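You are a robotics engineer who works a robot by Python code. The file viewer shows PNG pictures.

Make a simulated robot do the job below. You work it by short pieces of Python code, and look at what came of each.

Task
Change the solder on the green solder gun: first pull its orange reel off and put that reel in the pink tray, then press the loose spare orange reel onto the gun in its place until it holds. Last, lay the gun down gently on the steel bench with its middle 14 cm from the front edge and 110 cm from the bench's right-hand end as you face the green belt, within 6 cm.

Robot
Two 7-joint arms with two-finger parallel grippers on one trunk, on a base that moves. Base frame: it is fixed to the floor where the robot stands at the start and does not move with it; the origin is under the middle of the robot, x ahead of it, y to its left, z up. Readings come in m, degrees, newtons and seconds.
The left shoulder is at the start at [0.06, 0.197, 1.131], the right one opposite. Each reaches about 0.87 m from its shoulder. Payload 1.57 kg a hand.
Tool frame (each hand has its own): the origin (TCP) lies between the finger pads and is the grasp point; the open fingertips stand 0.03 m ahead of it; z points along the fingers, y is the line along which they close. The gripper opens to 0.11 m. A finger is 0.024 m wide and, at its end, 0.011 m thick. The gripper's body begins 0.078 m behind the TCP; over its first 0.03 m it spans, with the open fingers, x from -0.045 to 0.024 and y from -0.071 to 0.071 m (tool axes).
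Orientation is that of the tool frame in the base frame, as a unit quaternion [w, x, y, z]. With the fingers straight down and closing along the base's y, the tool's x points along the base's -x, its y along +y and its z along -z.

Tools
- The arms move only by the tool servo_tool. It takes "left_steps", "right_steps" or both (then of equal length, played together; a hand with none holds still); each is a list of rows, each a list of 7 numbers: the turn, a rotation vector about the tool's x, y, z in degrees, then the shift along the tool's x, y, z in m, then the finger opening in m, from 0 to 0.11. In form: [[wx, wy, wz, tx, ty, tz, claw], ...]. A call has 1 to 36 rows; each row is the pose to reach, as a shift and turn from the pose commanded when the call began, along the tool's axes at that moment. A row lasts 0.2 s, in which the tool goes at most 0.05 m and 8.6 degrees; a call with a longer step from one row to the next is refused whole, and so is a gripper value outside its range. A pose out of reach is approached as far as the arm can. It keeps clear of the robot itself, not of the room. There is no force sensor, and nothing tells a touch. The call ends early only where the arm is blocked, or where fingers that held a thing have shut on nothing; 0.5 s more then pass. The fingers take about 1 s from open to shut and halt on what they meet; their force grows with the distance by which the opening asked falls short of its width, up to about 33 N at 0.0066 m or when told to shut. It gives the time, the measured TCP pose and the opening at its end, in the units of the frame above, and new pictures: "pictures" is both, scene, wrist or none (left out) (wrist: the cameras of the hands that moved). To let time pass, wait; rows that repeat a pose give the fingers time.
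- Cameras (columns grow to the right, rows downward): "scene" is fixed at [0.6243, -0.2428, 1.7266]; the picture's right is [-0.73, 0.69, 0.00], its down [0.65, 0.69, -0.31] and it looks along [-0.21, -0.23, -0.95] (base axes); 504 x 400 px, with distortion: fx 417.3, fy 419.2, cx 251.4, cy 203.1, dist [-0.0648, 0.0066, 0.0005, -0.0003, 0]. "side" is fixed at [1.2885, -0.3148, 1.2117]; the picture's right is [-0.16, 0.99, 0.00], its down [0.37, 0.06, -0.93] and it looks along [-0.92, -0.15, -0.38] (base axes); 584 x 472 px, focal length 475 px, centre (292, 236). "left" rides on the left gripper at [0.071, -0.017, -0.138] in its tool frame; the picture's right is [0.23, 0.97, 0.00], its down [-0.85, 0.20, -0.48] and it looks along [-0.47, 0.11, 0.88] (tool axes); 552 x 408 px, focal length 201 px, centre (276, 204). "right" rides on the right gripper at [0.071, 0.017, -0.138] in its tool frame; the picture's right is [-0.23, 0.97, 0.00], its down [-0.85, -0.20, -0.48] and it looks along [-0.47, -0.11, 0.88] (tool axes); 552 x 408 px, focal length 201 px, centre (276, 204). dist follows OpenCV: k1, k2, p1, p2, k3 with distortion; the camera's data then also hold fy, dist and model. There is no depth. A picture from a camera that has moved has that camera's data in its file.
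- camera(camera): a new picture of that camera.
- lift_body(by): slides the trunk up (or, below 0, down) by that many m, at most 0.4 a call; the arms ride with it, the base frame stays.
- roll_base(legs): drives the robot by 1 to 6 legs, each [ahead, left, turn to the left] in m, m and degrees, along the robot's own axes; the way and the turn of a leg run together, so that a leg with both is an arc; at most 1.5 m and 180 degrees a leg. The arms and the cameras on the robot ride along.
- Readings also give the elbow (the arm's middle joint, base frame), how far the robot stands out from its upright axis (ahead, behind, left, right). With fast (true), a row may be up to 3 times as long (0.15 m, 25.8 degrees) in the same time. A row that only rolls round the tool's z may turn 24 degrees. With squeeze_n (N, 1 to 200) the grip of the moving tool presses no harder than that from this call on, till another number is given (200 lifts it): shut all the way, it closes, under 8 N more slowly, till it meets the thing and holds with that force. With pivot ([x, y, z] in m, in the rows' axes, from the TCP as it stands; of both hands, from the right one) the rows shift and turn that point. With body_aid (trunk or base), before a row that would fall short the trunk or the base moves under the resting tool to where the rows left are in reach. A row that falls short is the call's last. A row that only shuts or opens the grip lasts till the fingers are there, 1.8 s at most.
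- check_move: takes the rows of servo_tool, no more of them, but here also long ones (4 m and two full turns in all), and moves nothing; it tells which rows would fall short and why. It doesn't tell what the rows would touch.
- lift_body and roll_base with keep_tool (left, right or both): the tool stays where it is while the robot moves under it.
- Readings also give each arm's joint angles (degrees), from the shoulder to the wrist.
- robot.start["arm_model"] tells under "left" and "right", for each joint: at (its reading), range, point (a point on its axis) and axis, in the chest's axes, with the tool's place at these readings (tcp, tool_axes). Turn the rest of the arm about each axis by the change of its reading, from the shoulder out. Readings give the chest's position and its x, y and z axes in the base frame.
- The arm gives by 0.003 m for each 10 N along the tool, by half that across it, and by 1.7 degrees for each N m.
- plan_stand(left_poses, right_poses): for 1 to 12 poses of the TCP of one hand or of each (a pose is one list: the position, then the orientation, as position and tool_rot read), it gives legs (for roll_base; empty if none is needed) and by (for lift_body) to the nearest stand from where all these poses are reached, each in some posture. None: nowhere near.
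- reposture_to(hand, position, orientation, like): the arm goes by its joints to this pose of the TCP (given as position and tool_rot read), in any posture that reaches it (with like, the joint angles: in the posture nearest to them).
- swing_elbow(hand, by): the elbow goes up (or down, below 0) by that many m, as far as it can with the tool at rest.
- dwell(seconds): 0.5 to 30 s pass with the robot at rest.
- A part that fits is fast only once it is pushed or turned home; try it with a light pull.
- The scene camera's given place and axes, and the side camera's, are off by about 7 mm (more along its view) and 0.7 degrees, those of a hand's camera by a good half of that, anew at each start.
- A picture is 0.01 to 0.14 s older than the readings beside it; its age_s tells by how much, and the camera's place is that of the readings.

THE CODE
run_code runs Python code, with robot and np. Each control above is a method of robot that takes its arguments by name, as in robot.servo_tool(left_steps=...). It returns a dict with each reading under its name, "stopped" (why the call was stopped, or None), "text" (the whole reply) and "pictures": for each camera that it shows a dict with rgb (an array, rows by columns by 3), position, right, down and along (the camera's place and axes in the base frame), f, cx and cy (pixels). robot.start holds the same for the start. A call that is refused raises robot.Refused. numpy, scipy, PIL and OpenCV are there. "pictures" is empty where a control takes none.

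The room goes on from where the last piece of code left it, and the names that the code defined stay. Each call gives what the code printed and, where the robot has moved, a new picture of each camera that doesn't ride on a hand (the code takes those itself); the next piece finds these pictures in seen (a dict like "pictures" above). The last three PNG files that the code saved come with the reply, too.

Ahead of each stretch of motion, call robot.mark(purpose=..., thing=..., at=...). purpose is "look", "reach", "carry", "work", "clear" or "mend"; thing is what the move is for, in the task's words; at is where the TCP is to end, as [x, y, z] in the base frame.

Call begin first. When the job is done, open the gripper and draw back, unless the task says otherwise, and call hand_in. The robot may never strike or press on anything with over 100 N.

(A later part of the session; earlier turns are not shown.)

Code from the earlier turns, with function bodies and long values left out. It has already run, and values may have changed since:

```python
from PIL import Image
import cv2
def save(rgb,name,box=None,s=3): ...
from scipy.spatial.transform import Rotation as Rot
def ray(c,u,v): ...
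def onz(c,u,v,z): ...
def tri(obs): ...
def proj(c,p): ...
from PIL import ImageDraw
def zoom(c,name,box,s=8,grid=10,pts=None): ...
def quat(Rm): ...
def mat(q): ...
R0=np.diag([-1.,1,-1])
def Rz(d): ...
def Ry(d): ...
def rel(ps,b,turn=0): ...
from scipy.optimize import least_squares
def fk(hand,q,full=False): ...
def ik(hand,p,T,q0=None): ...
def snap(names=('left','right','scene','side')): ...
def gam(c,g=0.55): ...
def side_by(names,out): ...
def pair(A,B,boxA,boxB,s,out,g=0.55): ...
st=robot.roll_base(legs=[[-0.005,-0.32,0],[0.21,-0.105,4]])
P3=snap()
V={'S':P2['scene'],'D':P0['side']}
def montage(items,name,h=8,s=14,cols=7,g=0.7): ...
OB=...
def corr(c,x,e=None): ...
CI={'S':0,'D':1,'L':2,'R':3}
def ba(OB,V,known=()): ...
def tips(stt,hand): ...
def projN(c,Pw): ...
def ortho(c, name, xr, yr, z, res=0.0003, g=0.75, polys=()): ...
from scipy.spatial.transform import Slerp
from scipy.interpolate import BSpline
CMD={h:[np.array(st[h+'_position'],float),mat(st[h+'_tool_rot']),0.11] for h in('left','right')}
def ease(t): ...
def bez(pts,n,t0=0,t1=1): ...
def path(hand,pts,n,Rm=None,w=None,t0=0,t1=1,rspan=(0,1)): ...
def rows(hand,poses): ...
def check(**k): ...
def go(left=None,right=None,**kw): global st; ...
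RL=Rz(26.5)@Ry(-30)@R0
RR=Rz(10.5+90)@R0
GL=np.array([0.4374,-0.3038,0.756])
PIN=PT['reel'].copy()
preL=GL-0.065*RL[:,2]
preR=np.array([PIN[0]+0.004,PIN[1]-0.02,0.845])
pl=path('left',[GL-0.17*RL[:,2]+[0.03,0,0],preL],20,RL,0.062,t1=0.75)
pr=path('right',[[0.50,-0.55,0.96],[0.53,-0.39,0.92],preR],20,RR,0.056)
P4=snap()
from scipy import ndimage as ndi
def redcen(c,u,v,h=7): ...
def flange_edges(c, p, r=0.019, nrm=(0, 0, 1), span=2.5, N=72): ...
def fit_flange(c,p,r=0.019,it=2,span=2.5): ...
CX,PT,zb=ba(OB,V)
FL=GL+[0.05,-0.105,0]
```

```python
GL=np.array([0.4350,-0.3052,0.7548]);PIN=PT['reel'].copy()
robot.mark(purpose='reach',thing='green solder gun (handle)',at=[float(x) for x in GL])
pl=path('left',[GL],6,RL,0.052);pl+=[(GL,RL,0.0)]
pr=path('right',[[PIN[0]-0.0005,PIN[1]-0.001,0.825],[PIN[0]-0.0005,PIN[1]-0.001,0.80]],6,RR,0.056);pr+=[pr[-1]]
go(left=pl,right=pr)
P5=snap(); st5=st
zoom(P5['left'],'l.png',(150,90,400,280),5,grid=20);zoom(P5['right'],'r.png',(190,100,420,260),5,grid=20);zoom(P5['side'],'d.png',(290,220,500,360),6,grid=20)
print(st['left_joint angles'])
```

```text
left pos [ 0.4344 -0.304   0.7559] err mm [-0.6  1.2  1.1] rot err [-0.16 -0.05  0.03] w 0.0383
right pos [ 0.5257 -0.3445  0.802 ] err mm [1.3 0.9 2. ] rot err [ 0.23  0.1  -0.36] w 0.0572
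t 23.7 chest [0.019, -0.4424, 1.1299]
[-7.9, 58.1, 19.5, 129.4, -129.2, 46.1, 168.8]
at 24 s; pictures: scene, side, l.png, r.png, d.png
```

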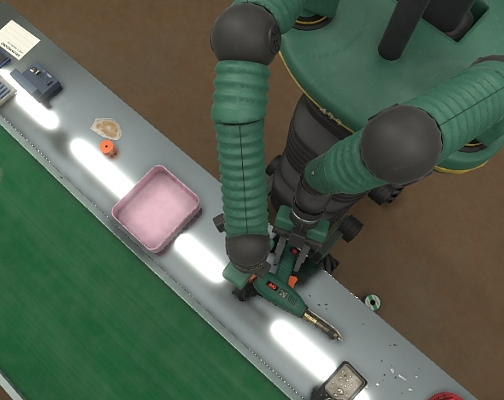

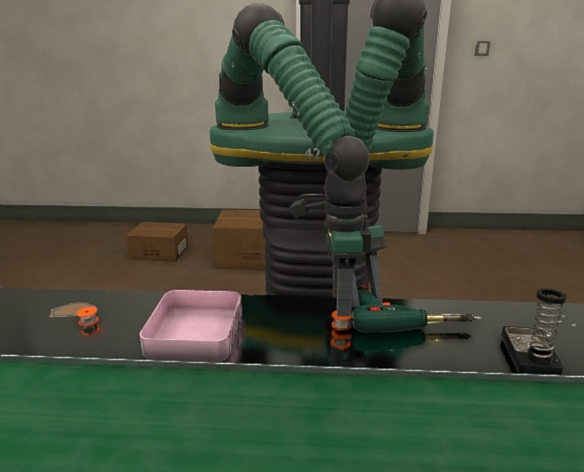

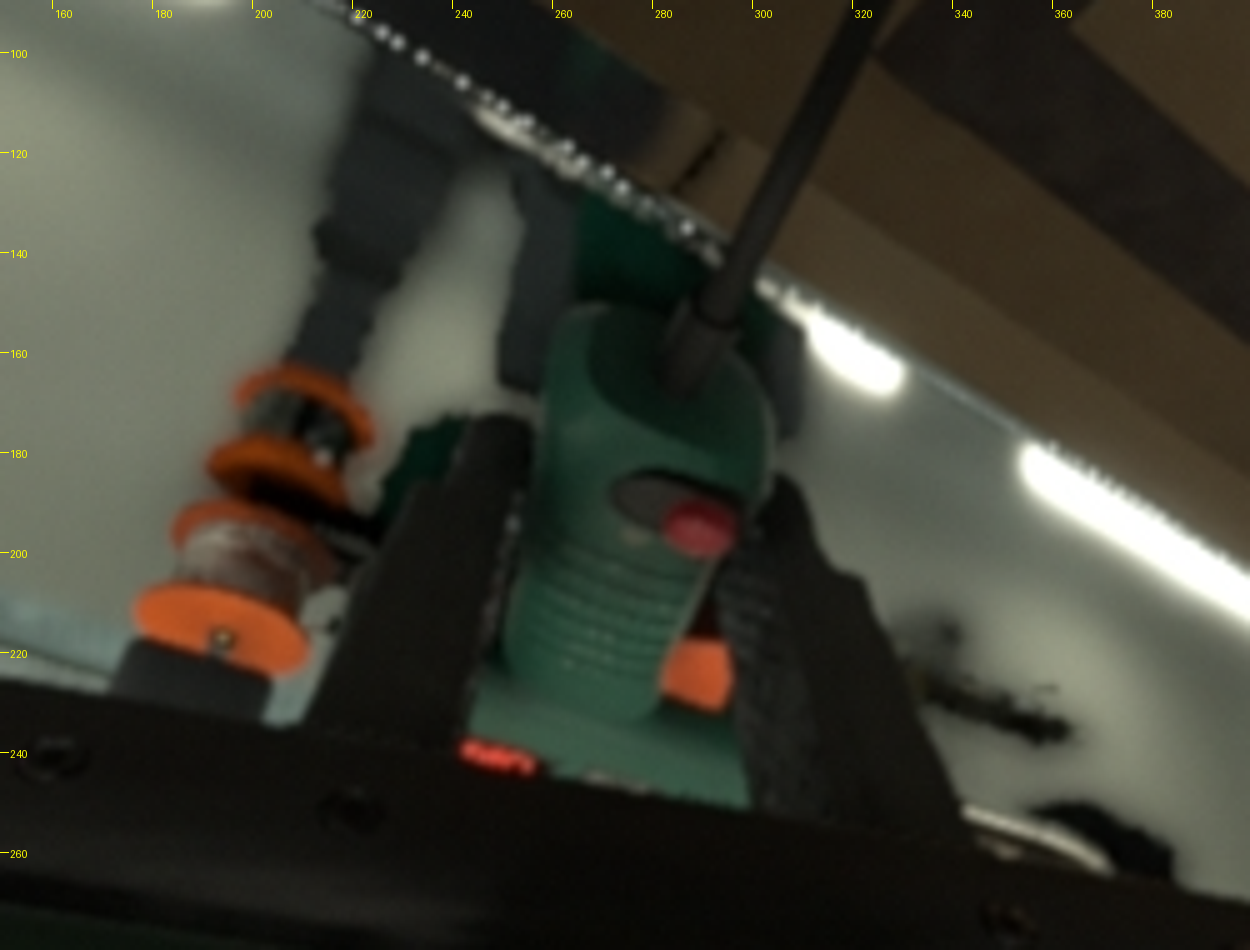

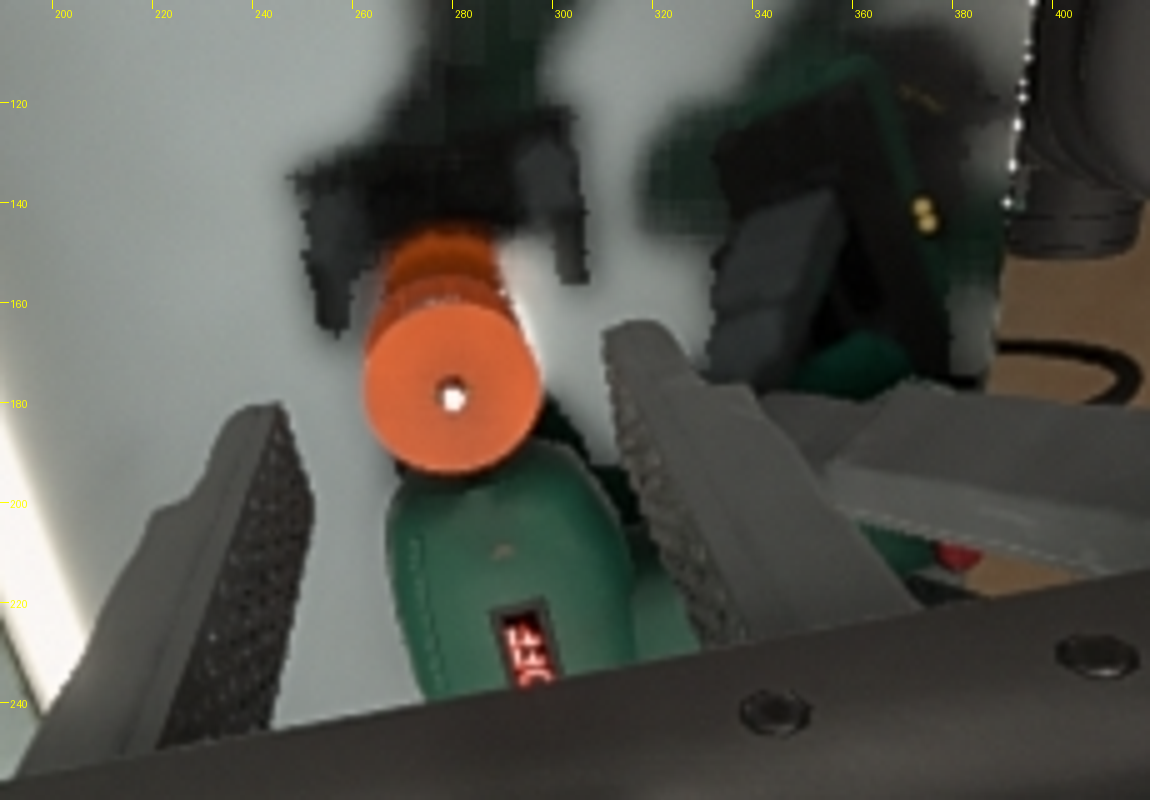

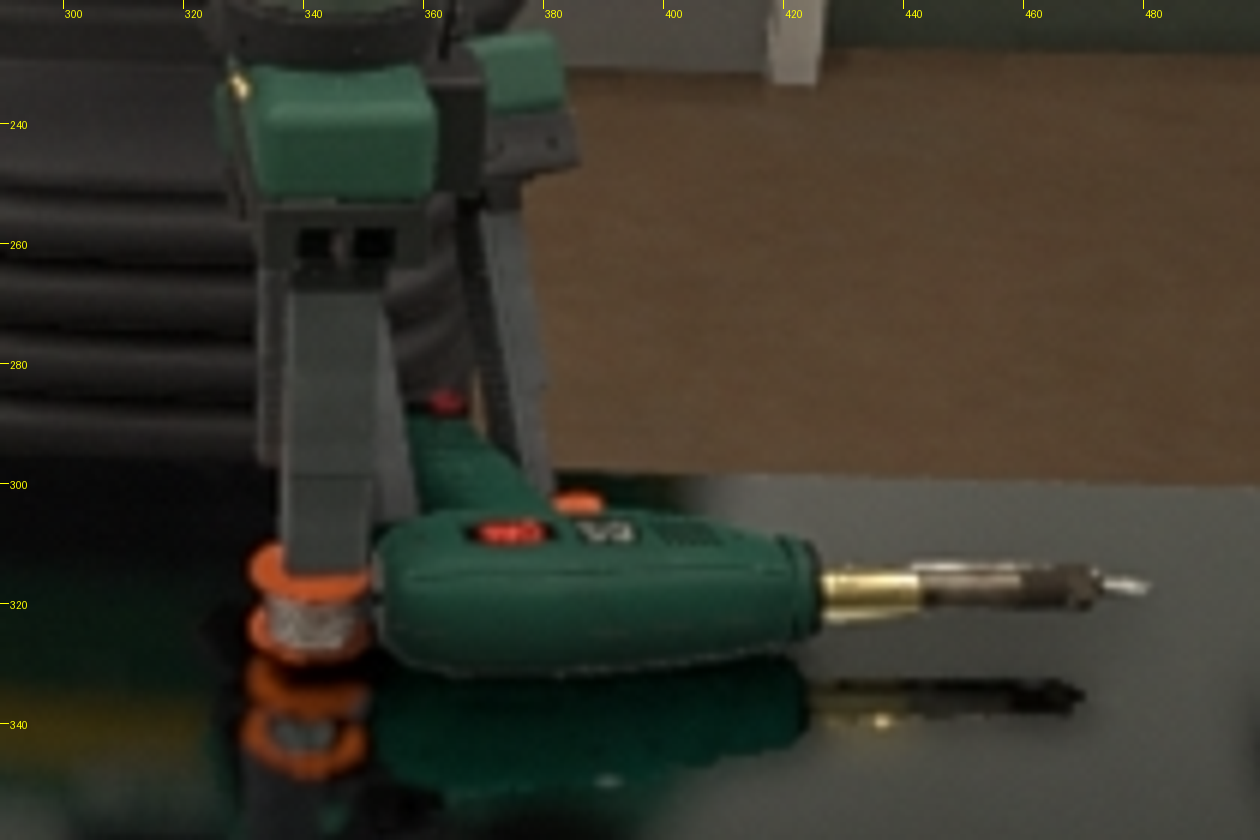

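```python
def cc(Pn): return {k:corr(Pn[n],CX[CI[k]]) for k,n in(('L','left'),('R','right'),('S','scene'),('D','side')) if n in Pn}
C5=cc(P5);ob=[]
for k in'RL':
    p,r,e=fit_flange(C5[k],PT['reel'],0.0183,it=3);print(k,p,round(r,4),len(e),proj(C5[k],p));ob.append((C5[k],*proj(C5[k],p)))
print(tri(ob))
print('led L5',redcen(P5['left'],289,195,10),proj(C5['L'],PT['led']))
def circ(p,r,n=36):
    th=np.linspace(0,2*np.pi,n,endpoint=False);return list(np.array(p)+r*np.c_[np.cos(th),np.sin(th),0*th])
def fing(stt,hand):
    p=np.array(stt[hand+'_position']);T=mat(stt[hand+'_tool_rot']);w=stt[hand+'_width']
    return [p+T@np.array([x,s*(w/2+t),z]) for s in(-1,1) for x in(-.012,.012) for t in(0,0.011) for z in(0.03,0.0)]
pc=tri(ob)[0]
pts=circ(pc,0.0183)+circ(pc-[0,0,0.023],0.0183)+fing(st5,'right')
zoom(C5['R'],'r.png',(220,135,350,225),9,pts=pts);zoom(gam(C5['L']),'l.png',(160,150,260,240),10,pts=pts);zoom(C5['D'],'d.png',(320,285,380,350),14,pts=pts)
```

```text
R [ 0.525  -0.3452  0.7503] 0.018 63 [280.0577 177.7638]
L [ 0.5242 -0.3469  0.7503] 0.0175 35 [194.5058 215.6052]
(array([ 0.525 , -0.346 ,  0.7502]), [0.0008, 0.0008])
led L5 (np.float64(289.37604814047546), np.float64(195.3865048831015)) [292.426  195.2848]
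at 24 s; pictures: r.png, l.png, d.png
```

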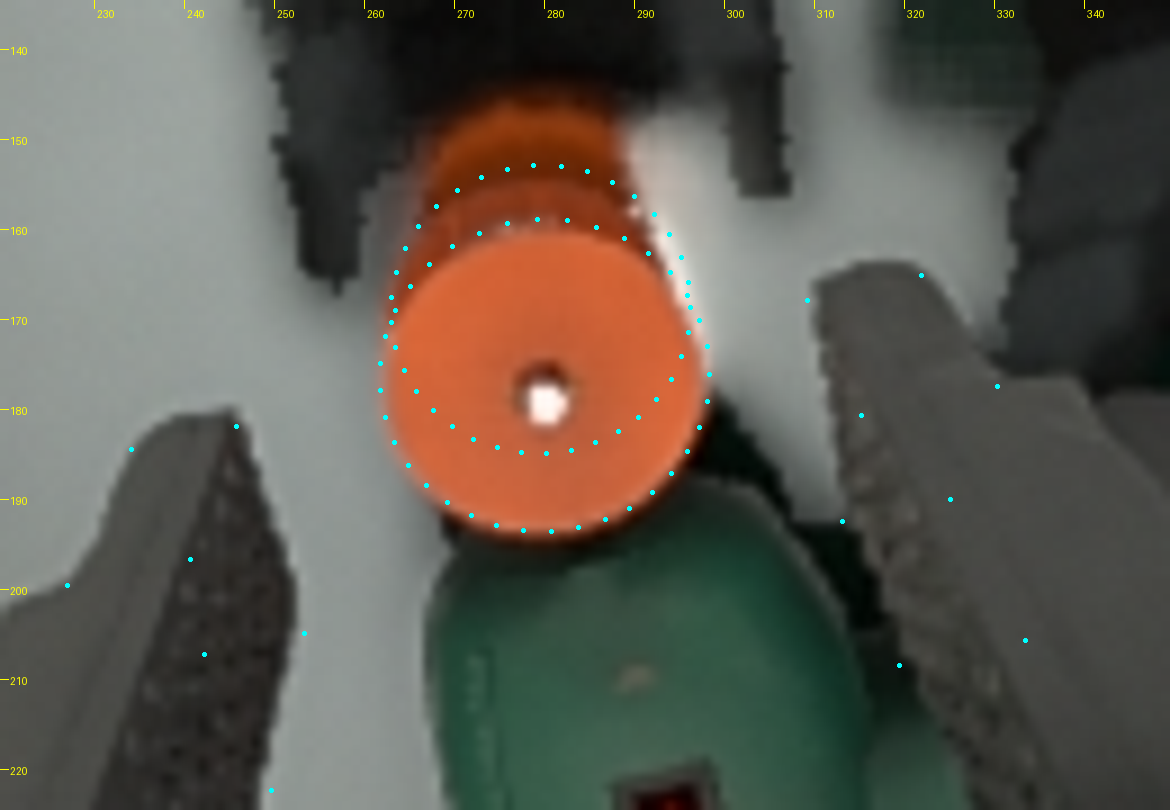

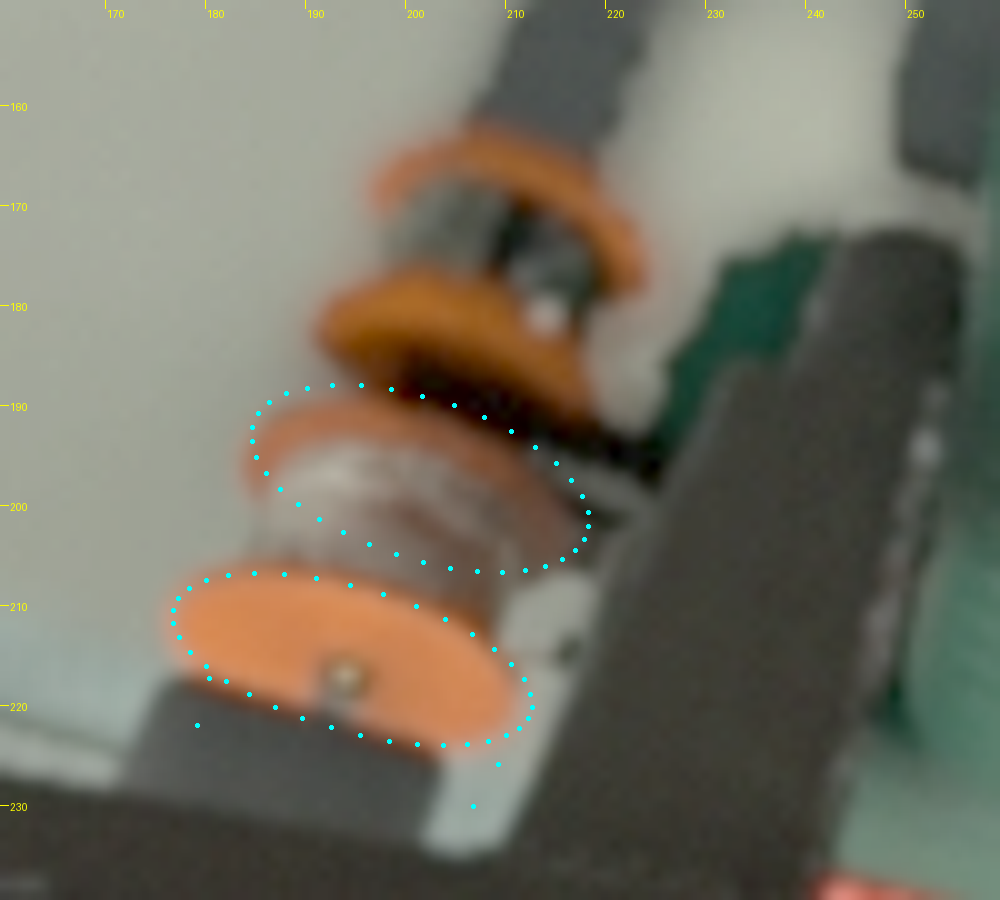

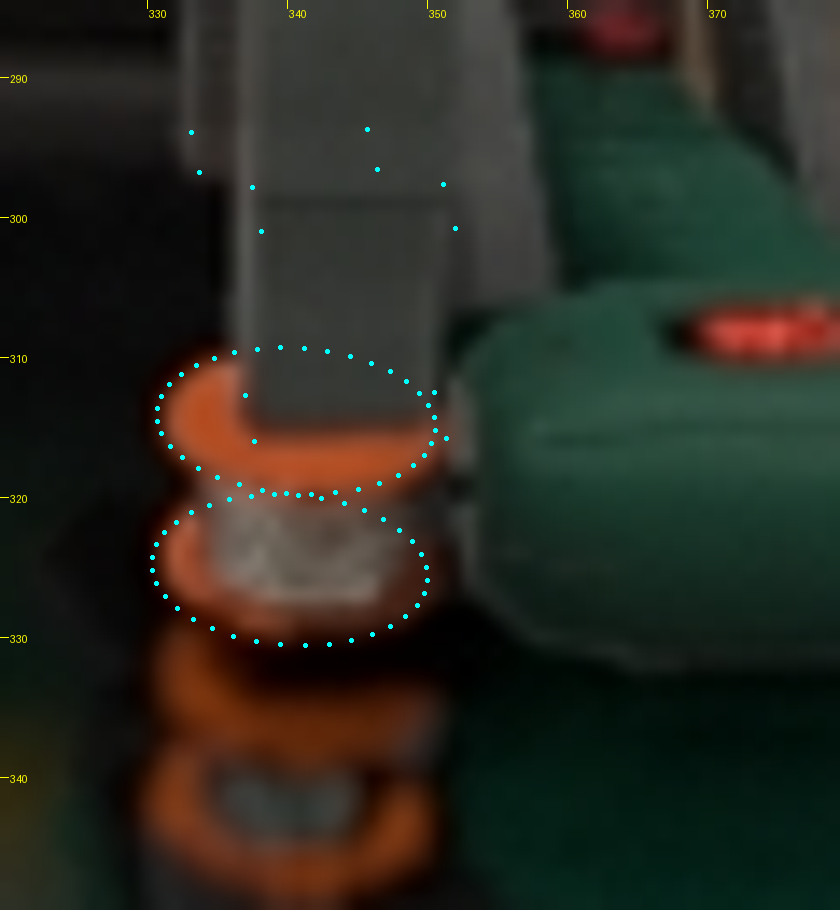

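```python
RRc=Rot.from_rotvec([-0.24,0,0.36],degrees=True).as_matrix()@RR
GR=np.array([0.5239,-0.3465,0.7600])
robot.mark(purpose='reach',thing='orange reel on the gun',at=[0.525,-0.3455,0.7615])
pr=path('right',[GR],5,RRc,0.05);pr+=[(GR,RRc,0.0)]
go(right=pr)
P6=snap(); st6=st;C6=cc(P6)
def totool(stt,hand,p): return mat(stt[hand+'_tool_rot']).T@(np.array(p)-np.array(stt[hand+'_position']))
p,r,e=fit_flange(C6['R'],pc,0.018,it=3);print(p,r,len(e),proj(C6['R'],p),totool(st6,'right',p))
zoom(C6['R'],'r.png',(220,135,350,235),9);zoom(gam(C6['L']),'l.png',(150,140,320,250),6);zoom(C6['D'],'d.png',(310,275,400,350),10)
```

```text
left pos [ 0.4335 -0.3053  0.7563] err mm [-1.5 -0.1  1.5] rot err [-0.16  0.09 -0.09] w 0.0382
right pos [ 0.5261 -0.3459  0.7603] err mm [2.2 0.6 0.3] rot err [ 0.02 -0.26 -0.15] w 0.0354
t 25.6 chest [0.0191, -0.4425, 1.1299]
[ 0.5252 -0.3466  0.7502] 0.017919149855546074 68 [281.3263 196.1482] [0.0005 0.0011 0.0101]
at 26 s; pictures: scene, side, r.png, l.png, d.png
```

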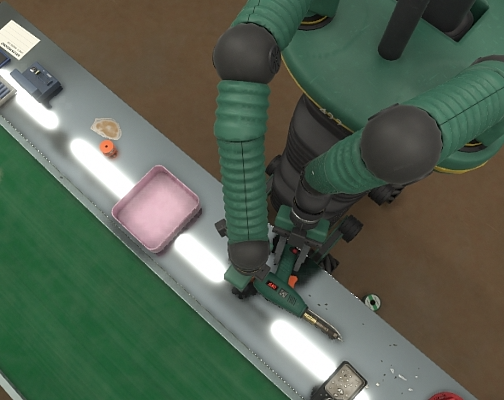

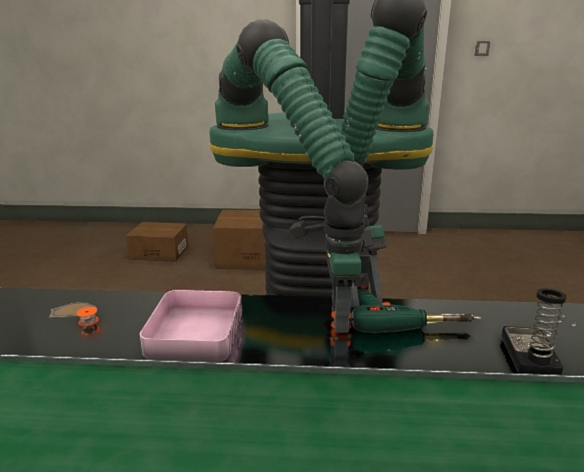

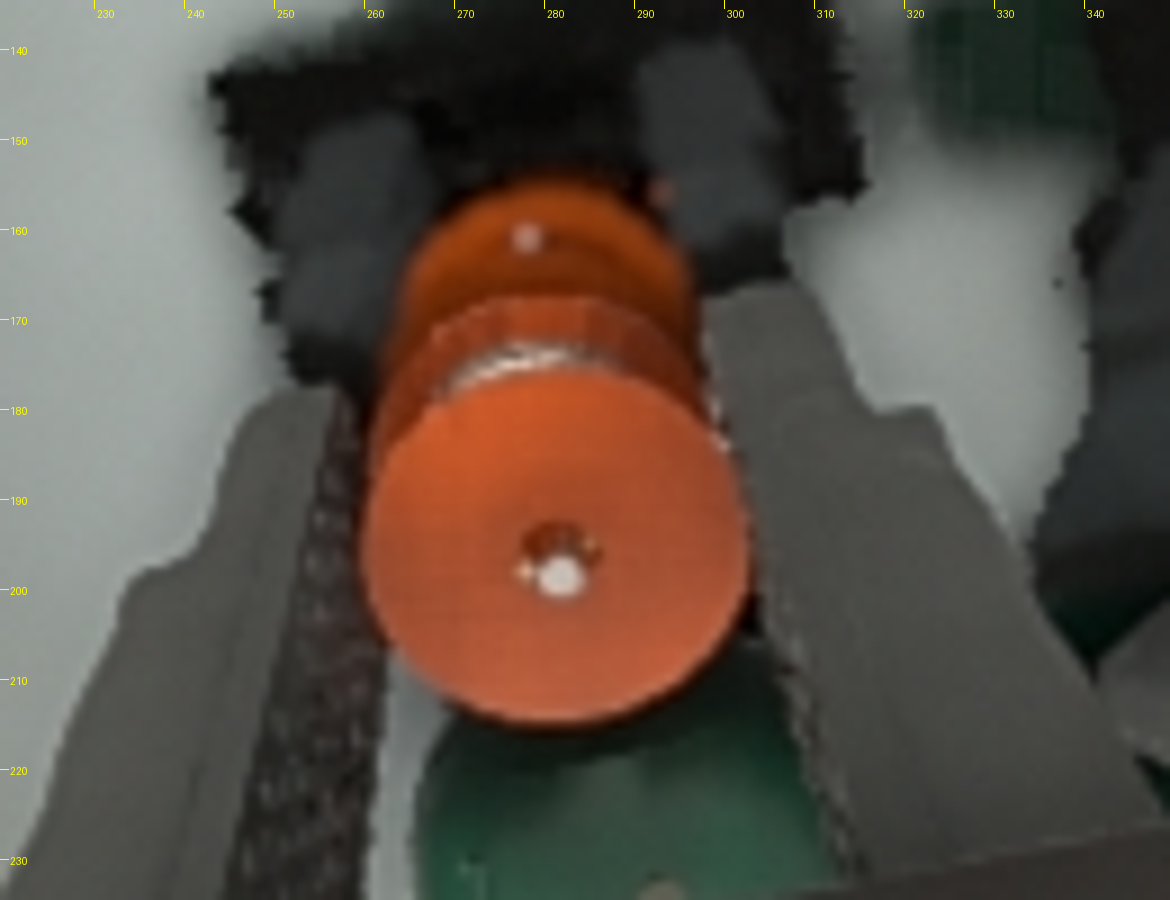

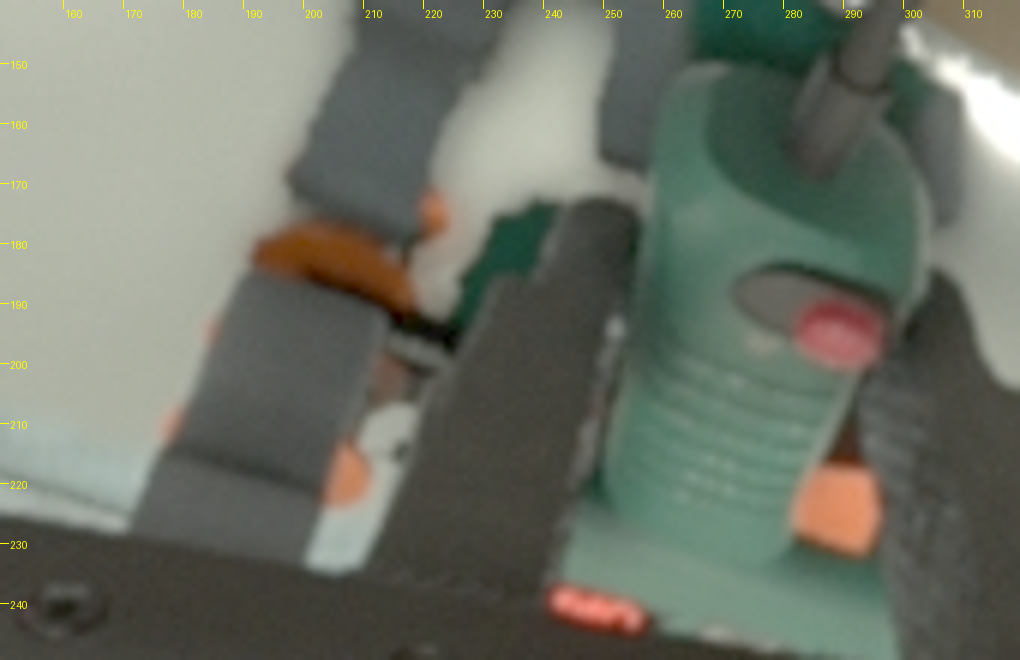

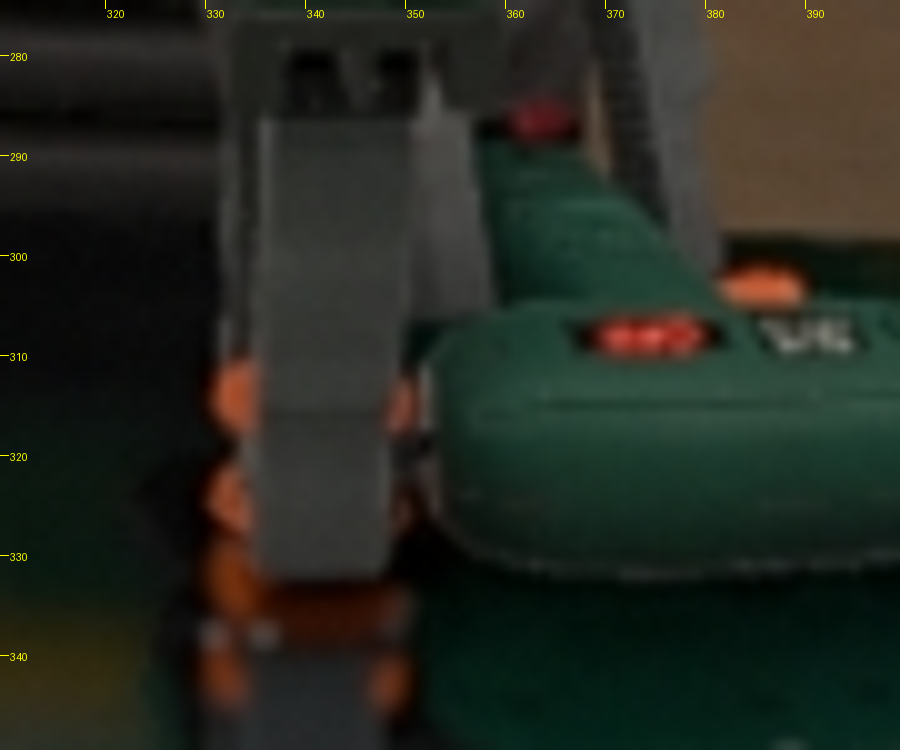

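```python
robot.mark(purpose='work',thing='orange reel on the gun',at=[0.525,-0.3455,0.808])
go(right=path('right',[GR+[0,0,0.047]],10))
P7=snap(); st7=st;C7=cc(P7)
p,r,e=fit_flange(C7['R'],pc+[0,0,0.047],0.018,it=3);print(p,r,len(e),proj(C7['R'],p),totool(st7,'right',p))
zoom(C7['R'],'r.png',(220,135,350,235),9);zoom(gam(P7['left']),'l.png',(150,140,320,250),6);zoom(C7['D'],'d.png',(310,275,400,350),10)
```

```text
STOPPED time_s: 28.2
left_position: [0.4363, -0.3031, 0.7548]
left_tool_rot: [0.251, -0.223, 0.94, 0.059]
left_width: 0.0382
left_joint angles: [-7.9, 58.1, 19.4, 129.4, -129.2, 46.0, 168.7]
left_elbow: [0.3416, -0.2702, 1.266]
right_position: [0.5257, -0.3461, 0.807]
right_tool_rot: [0.001, 0.77, -0.638, 0.002]
right_width: 0.0003
right_joint angles: [-15.9, 62.1, 22.3, 78.0, -28.6, 45.4, -49.0]
right_elbow: [0.3583, -0.5204, 1.2463]
right joints allow a turn about the tool's z of: [90.0, -140.0]
trunk travel left (down, up): [-0.626, 0.364]
robot x, y, heading: [0.0177, -0.439, 4.2]
stands out: [0.572, 0.322, 0.297, 0.303]
chest position: [0.019, -0.4425, 1.1299]
chest axes: [[0.9976, 0.0693, -0.0021], [-0.0693, 0.9976, 0.0011], [0.0021, -0.001, 1.0]]
stopped in row 10 (right hand): the held thing left the tool; the commanded pose is now the measured one
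left pos [ 0.4363 -0.3031  0.7548] err mm [1.3 2.1 0. ] rot err [-0.1   0.07  0.18] w 0.0382
right pos [ 0.5257 -0.3461  0.807 ] err mm [1.8 0.4 0. ] rot err [ 0.01 -0.1  -0.15] w 0.0003
t 28.2 chest [0.019, -0.4425, 1.1299]
[ 0.5257 -0.3471  0.7972] 0.0188919056351852 11 [280.893  193.7747] [0.0009 0.0002 0.0098]
at 28 s; pictures: scene, side, r.png, l.png, d.png
```

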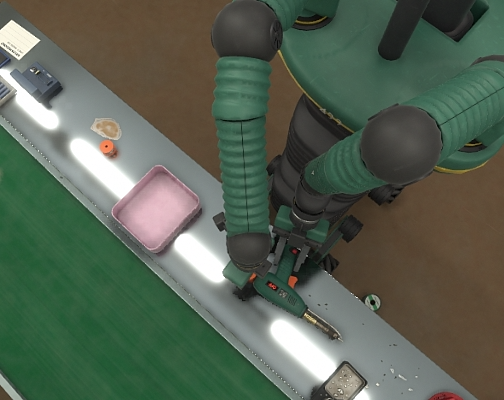

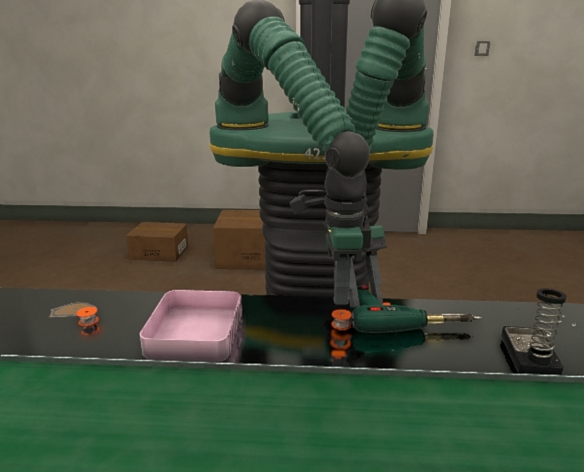

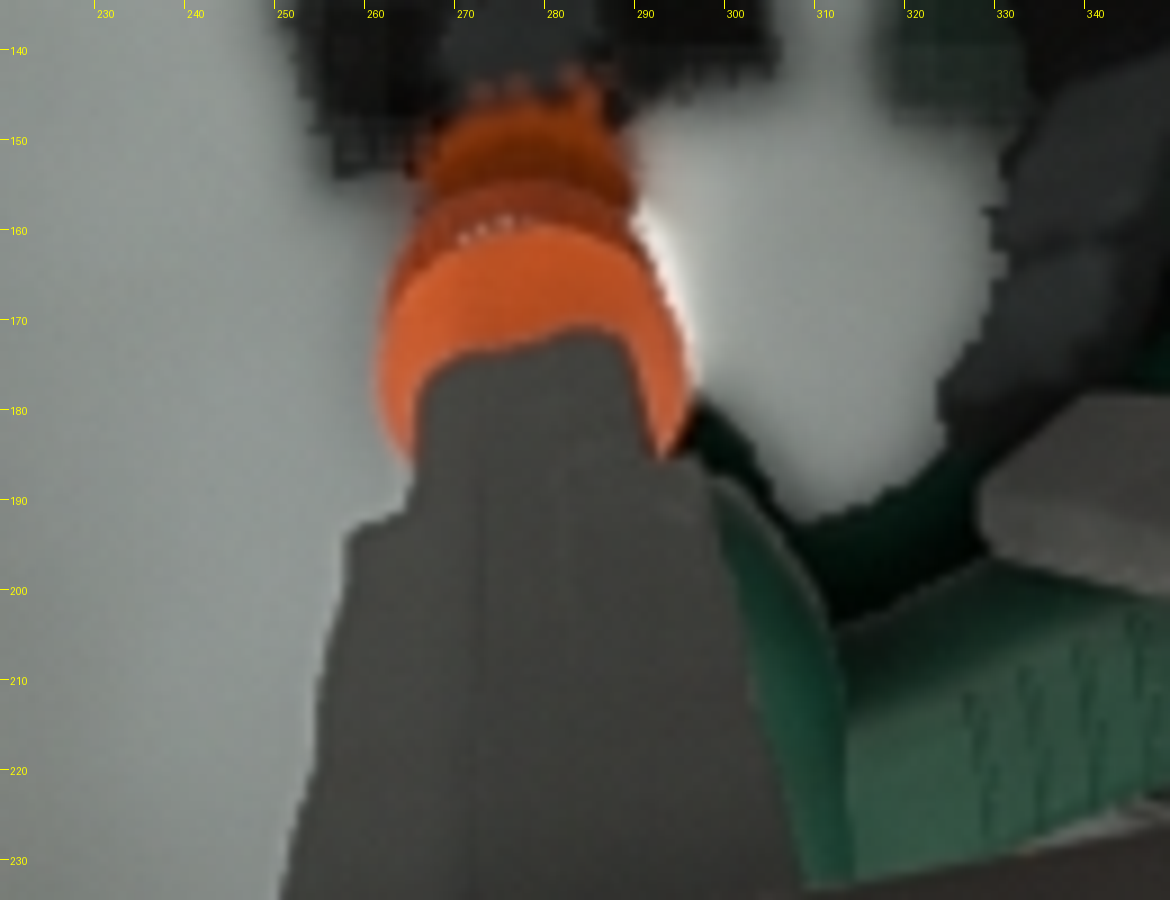

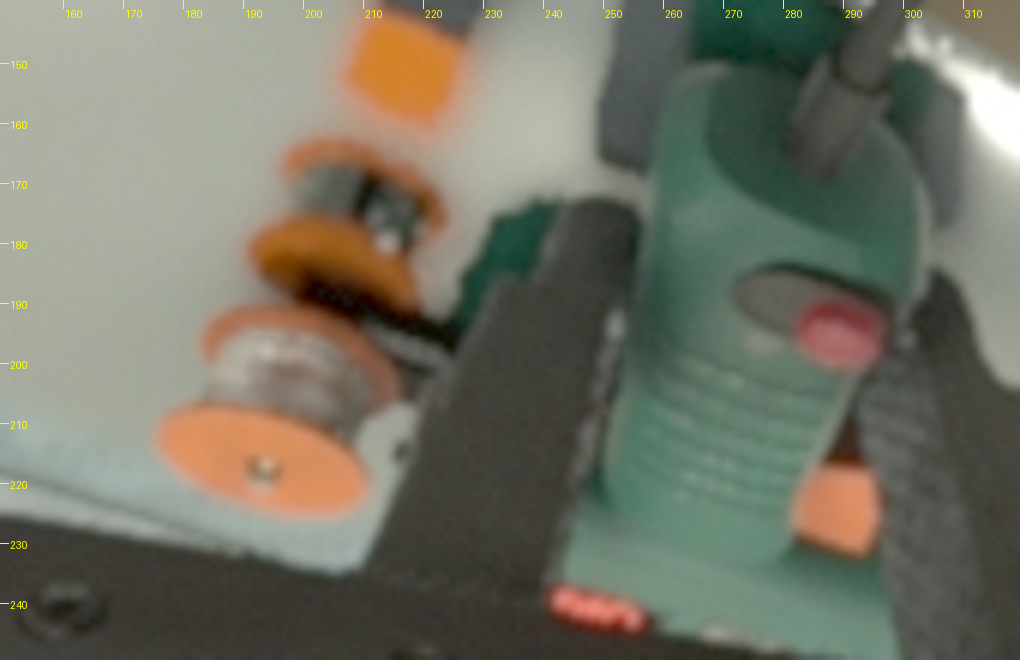

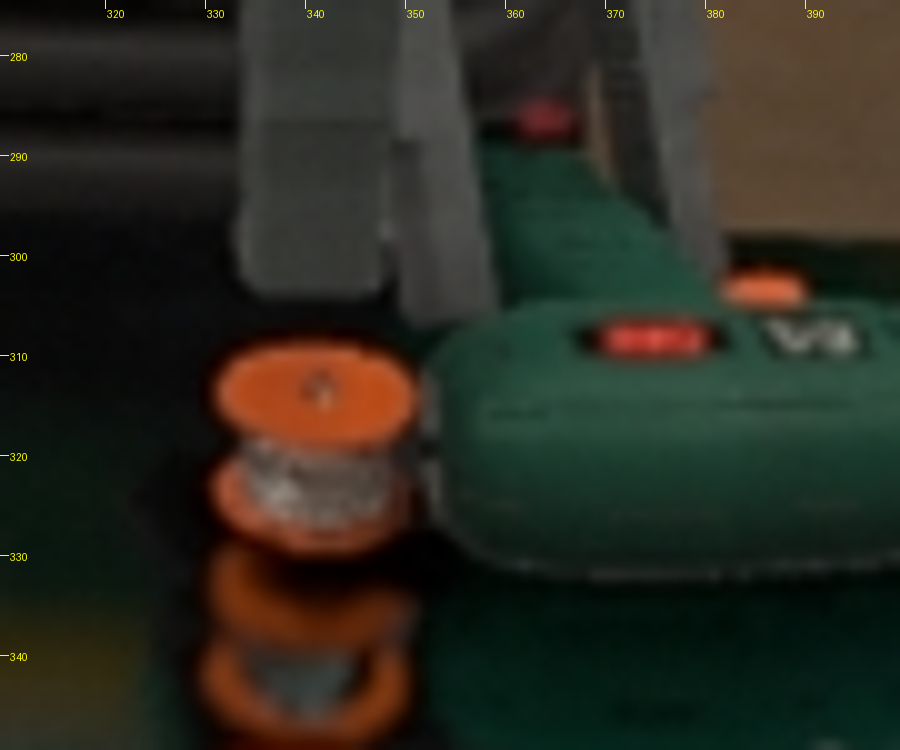

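```python
def avg(name,n=6):
    ps=[robot.camera(camera=name)['pictures'][name] for _ in range(n)];d=dict(ps[0]);d['rgb']=np.mean([p['rgb'] for p in ps],0)
    print(name,np.std([p['position'] for p in ps],0),np.std([p['rgb'].astype(float) for p in ps],0).mean());return d
def multi(items,out,s,g=0.7,grid=5):
    ims=[]
    for c,box in items:
        im=Image.fromarray(gam(c,g)['rgb'].astype(np.uint8)).crop(box);im=im.resize((im.width*s,im.height*s),Image.BICUBIC);d=ImageDraw.Draw(im,'RGBA')
        for u in range((box[0]//grid+1)*grid,box[2],grid):
            x=(u-box[0]+.5)*s;d.line([(x,0),(x,im.height)],fill=(255,255,0,45));d.text((x+2,2),str(u),fill=(255,255,0))
        for v in range((box[1]//grid+1)*grid,box[3],grid):
            y=(v-box[1]+.5)*s;d.line([(0,y),(im.width,y)],fill=(255,255,0,45));d.text((2,y),str(v),fill=(255,255,0))
        ims.append(im)
    o=Image.new('RGB',(sum(i.width+4 for i in ims),max(i.height for i in ims)));x=0
    for i in ims:o.paste(i,(x,0));x+=i.width+4
    o.save(out)
multi([(P5['left'],(170,158,230,232)),(P7['left'],(170,158,230,232))],'a.png',13)
multi([(P3['side'],(325,300,370,350)),(P5['side'],(325,300,370,350)),(P7['side'],(325,300,370,350))],'b.png',12)
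multi([(P5['right'],(270,168,290,188)),(P6['right'],(271,187,291,207)),(P3['right'],(532,175,552,195))],'c.png',26,g=1)
def shift(A,B,box):
    a=cv2.cvtColor(np.asarray(A['rgb']).astype(np.float32),cv2.COLOR_RGB2GRAY);b=cv2.cvtColor(np.asarray(B['rgb']).astype(np.float32),cv2.COLOR_RGB2GRAY)
    W=np.array([[1,0,box[0]],[0,1,box[1]]],np.float32)
    cc_,W=cv2.findTransformECC(a[box[1]:box[3],box[0]:box[2]].copy(),b,W,cv2.MOTION_TRANSLATION,(3,100,1e-5),None,1);return (W[:,2]-box[:2]).round(2),round(cc_,3)
for nm,box in(('switch',(268,180,300,204)),('trigger',(278,213,300,235)),('tube',(345,245,375,266)),('pin',(189,213,198,221)),('bracket',(214,192,226,203))): print(nm,shift(P5['left'],P7['left'],box))
for nm,box in(('body',(356,303,425,335)),('tip',(430,310,485,325))): print(nm,shift(P5['side'],P7['side'],box))
```

```text
switch (array([ 0.03, -0.04]), 0.994)
trigger (array([-0.01,  0.03]), 0.998)
tube (array([-0.04,  0.02]), 0.999)
pin (array([-0.37, -0.49]), 0.655)
bracket (array([-0.38, -0.16]), 0.965)
body (array([0.08, 0.1 ]), 0.991)
tip (array([0.36, 0.09]), 0.95)
at 28 s; pictures: a.png, b.png, c.png
```

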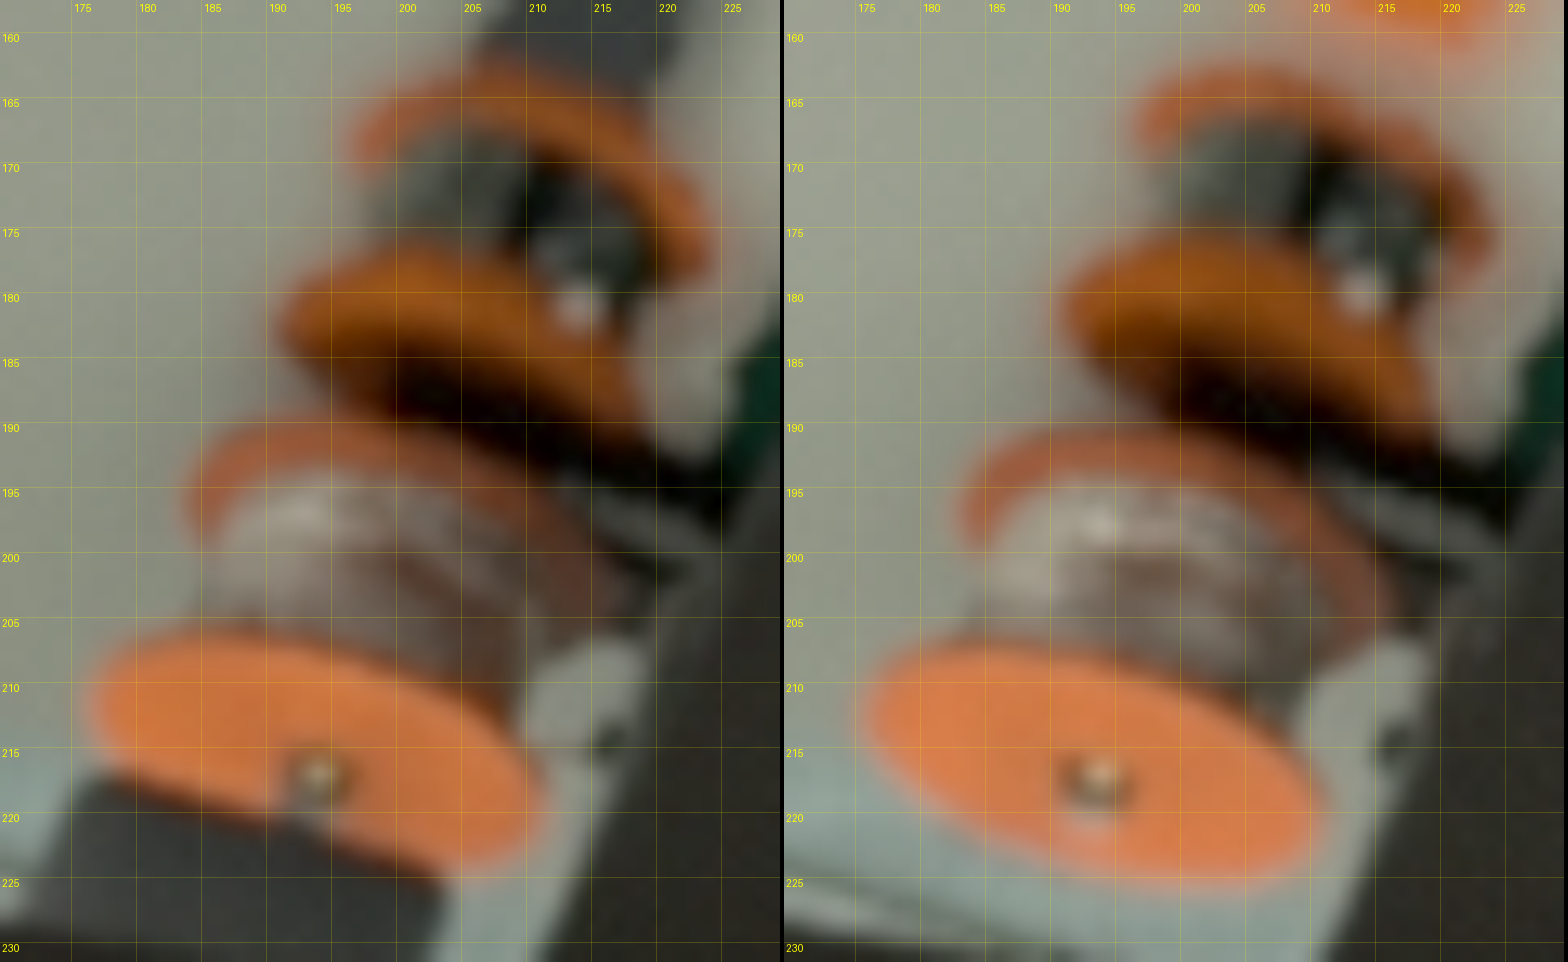

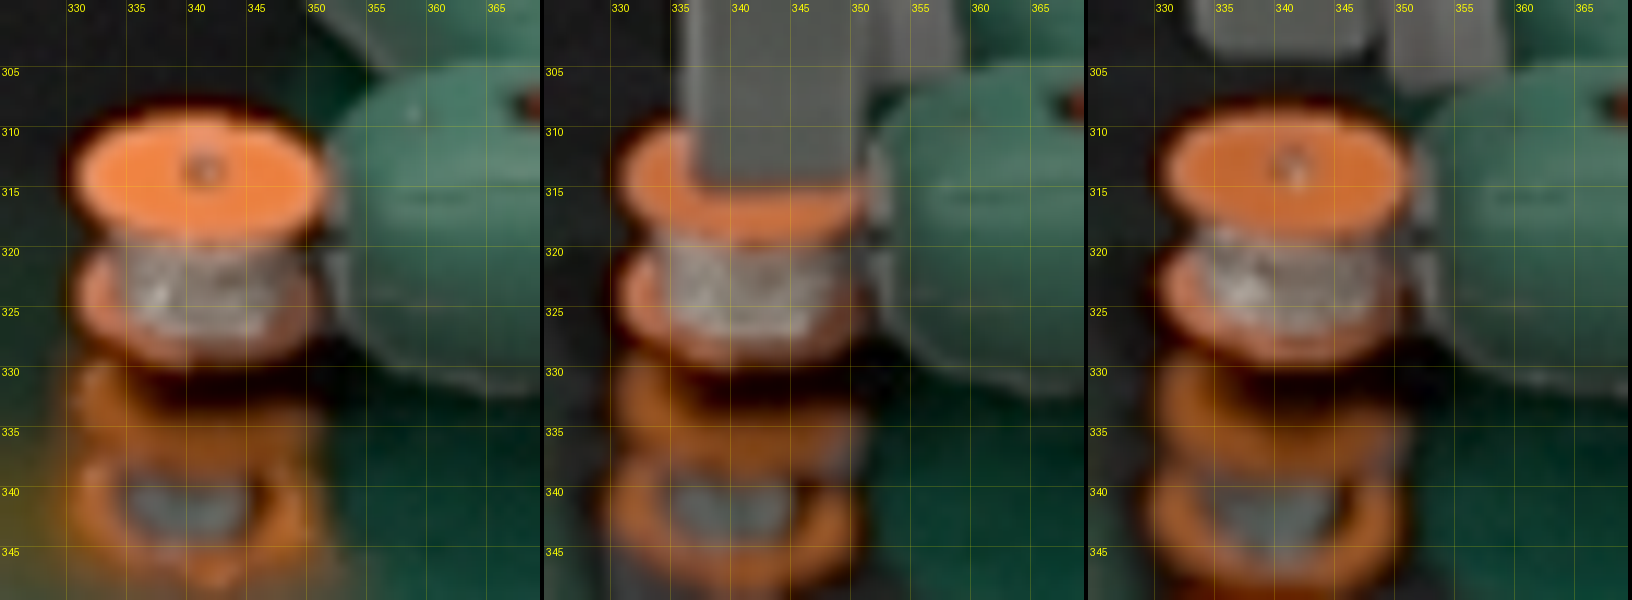

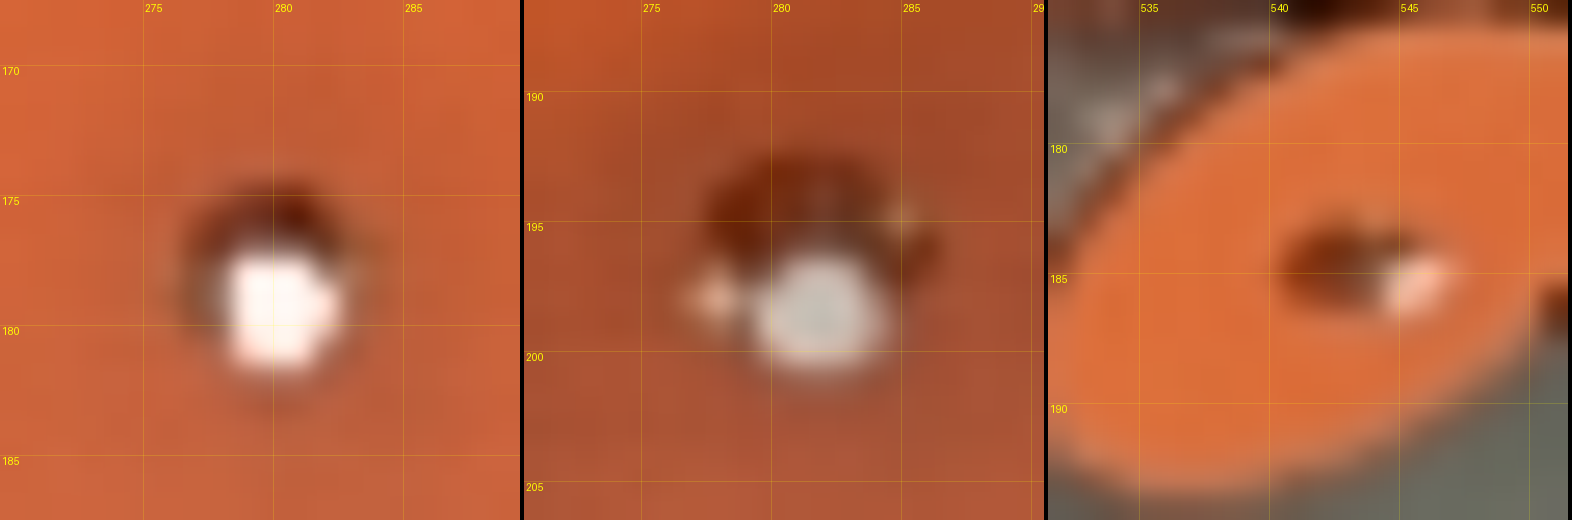

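```python
robot.mark(purpose='mend',thing='orange reel on the gun',at=[0.525,-0.346,0.7555])
GR2=GR+[0,0,-0.005]
p0=CMD['right'][0].copy()
pr=[(p0,RRc,0.05)];CMD['right'][2]=0.05
pr+=path('right',[GR2],5);pr+=[(GR2,RRc,0.0)]
go(right=pr)
P8=snap(); st8=st;C8=cc(P8)
p,r,e=fit_flange(C8['R'],pc+[0,0,0.001],0.018,it=3);print(p,r,len(e),proj(C8['R'],p),totool(st8,'right',p))
robot.mark(purpose='work',thing='orange reel on the gun',at=[0.525,-0.346,0.7655])
go(right=path('right',[GR2+[0,0,0.010]],5))
P9=snap(); st9=st;C9=cc(P9)
p,r,e=fit_flange(C9['R'],pc+[0,0,0.009],0.018,it=3);print(p,r,len(e),proj(C9['R'],p),totool(st9,'right',p))
multi([(P8['right'],(245,155,320,230)),(P9['right'],(245,155,320,230))],'a.png',10,g=0.9,grid=10)
multi([(P8['left'],(165,158,240,240)),(P9['left'],(165,158,240,240))],'b.png',10,grid=10)
multi([(P8['side'],(320,290,400,350)),(P9['side'],(320,290,400,350))],'c.png',10,grid=10)
```

```text
left pos [ 0.435  -0.3049  0.7565] err mm [0.  0.3 1.7] rot err [ 0.03 -0.12 -0.16] w 0.0382
right pos [ 0.5259 -0.3458  0.7555] err mm [2.  0.7 0.5] rot err [ 0.04 -0.43 -0.31] w 0.0351
t 30.9 chest [0.0191, -0.4424, 1.1299]
[ 0.5251 -0.3438  0.7512] 0.01809908689272353 70 [281.5282 199.7499] [-0.0021  0.0004  0.0043]
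left pos [ 0.4353 -0.3049  0.7564] err mm [0.3 0.3 1.6] rot err [ 0.01 -0.13 -0.05] w 0.0382
right pos [ 0.5253 -0.3465  0.7652] err mm [1.4 0.  0.2] rot err [ 0.11 -0.34 -0.31] w 0.0351
t 32.3 chest [0.0192, -0.4423, 1.1299]
[ 0.5243 -0.3456  0.7592] 0.018288569581759874 70 [281.5246 199.7551] [-0.001   0.0009  0.006 ]
at 32 s; pictures: scene, side, a.png, b.png, c.png
```

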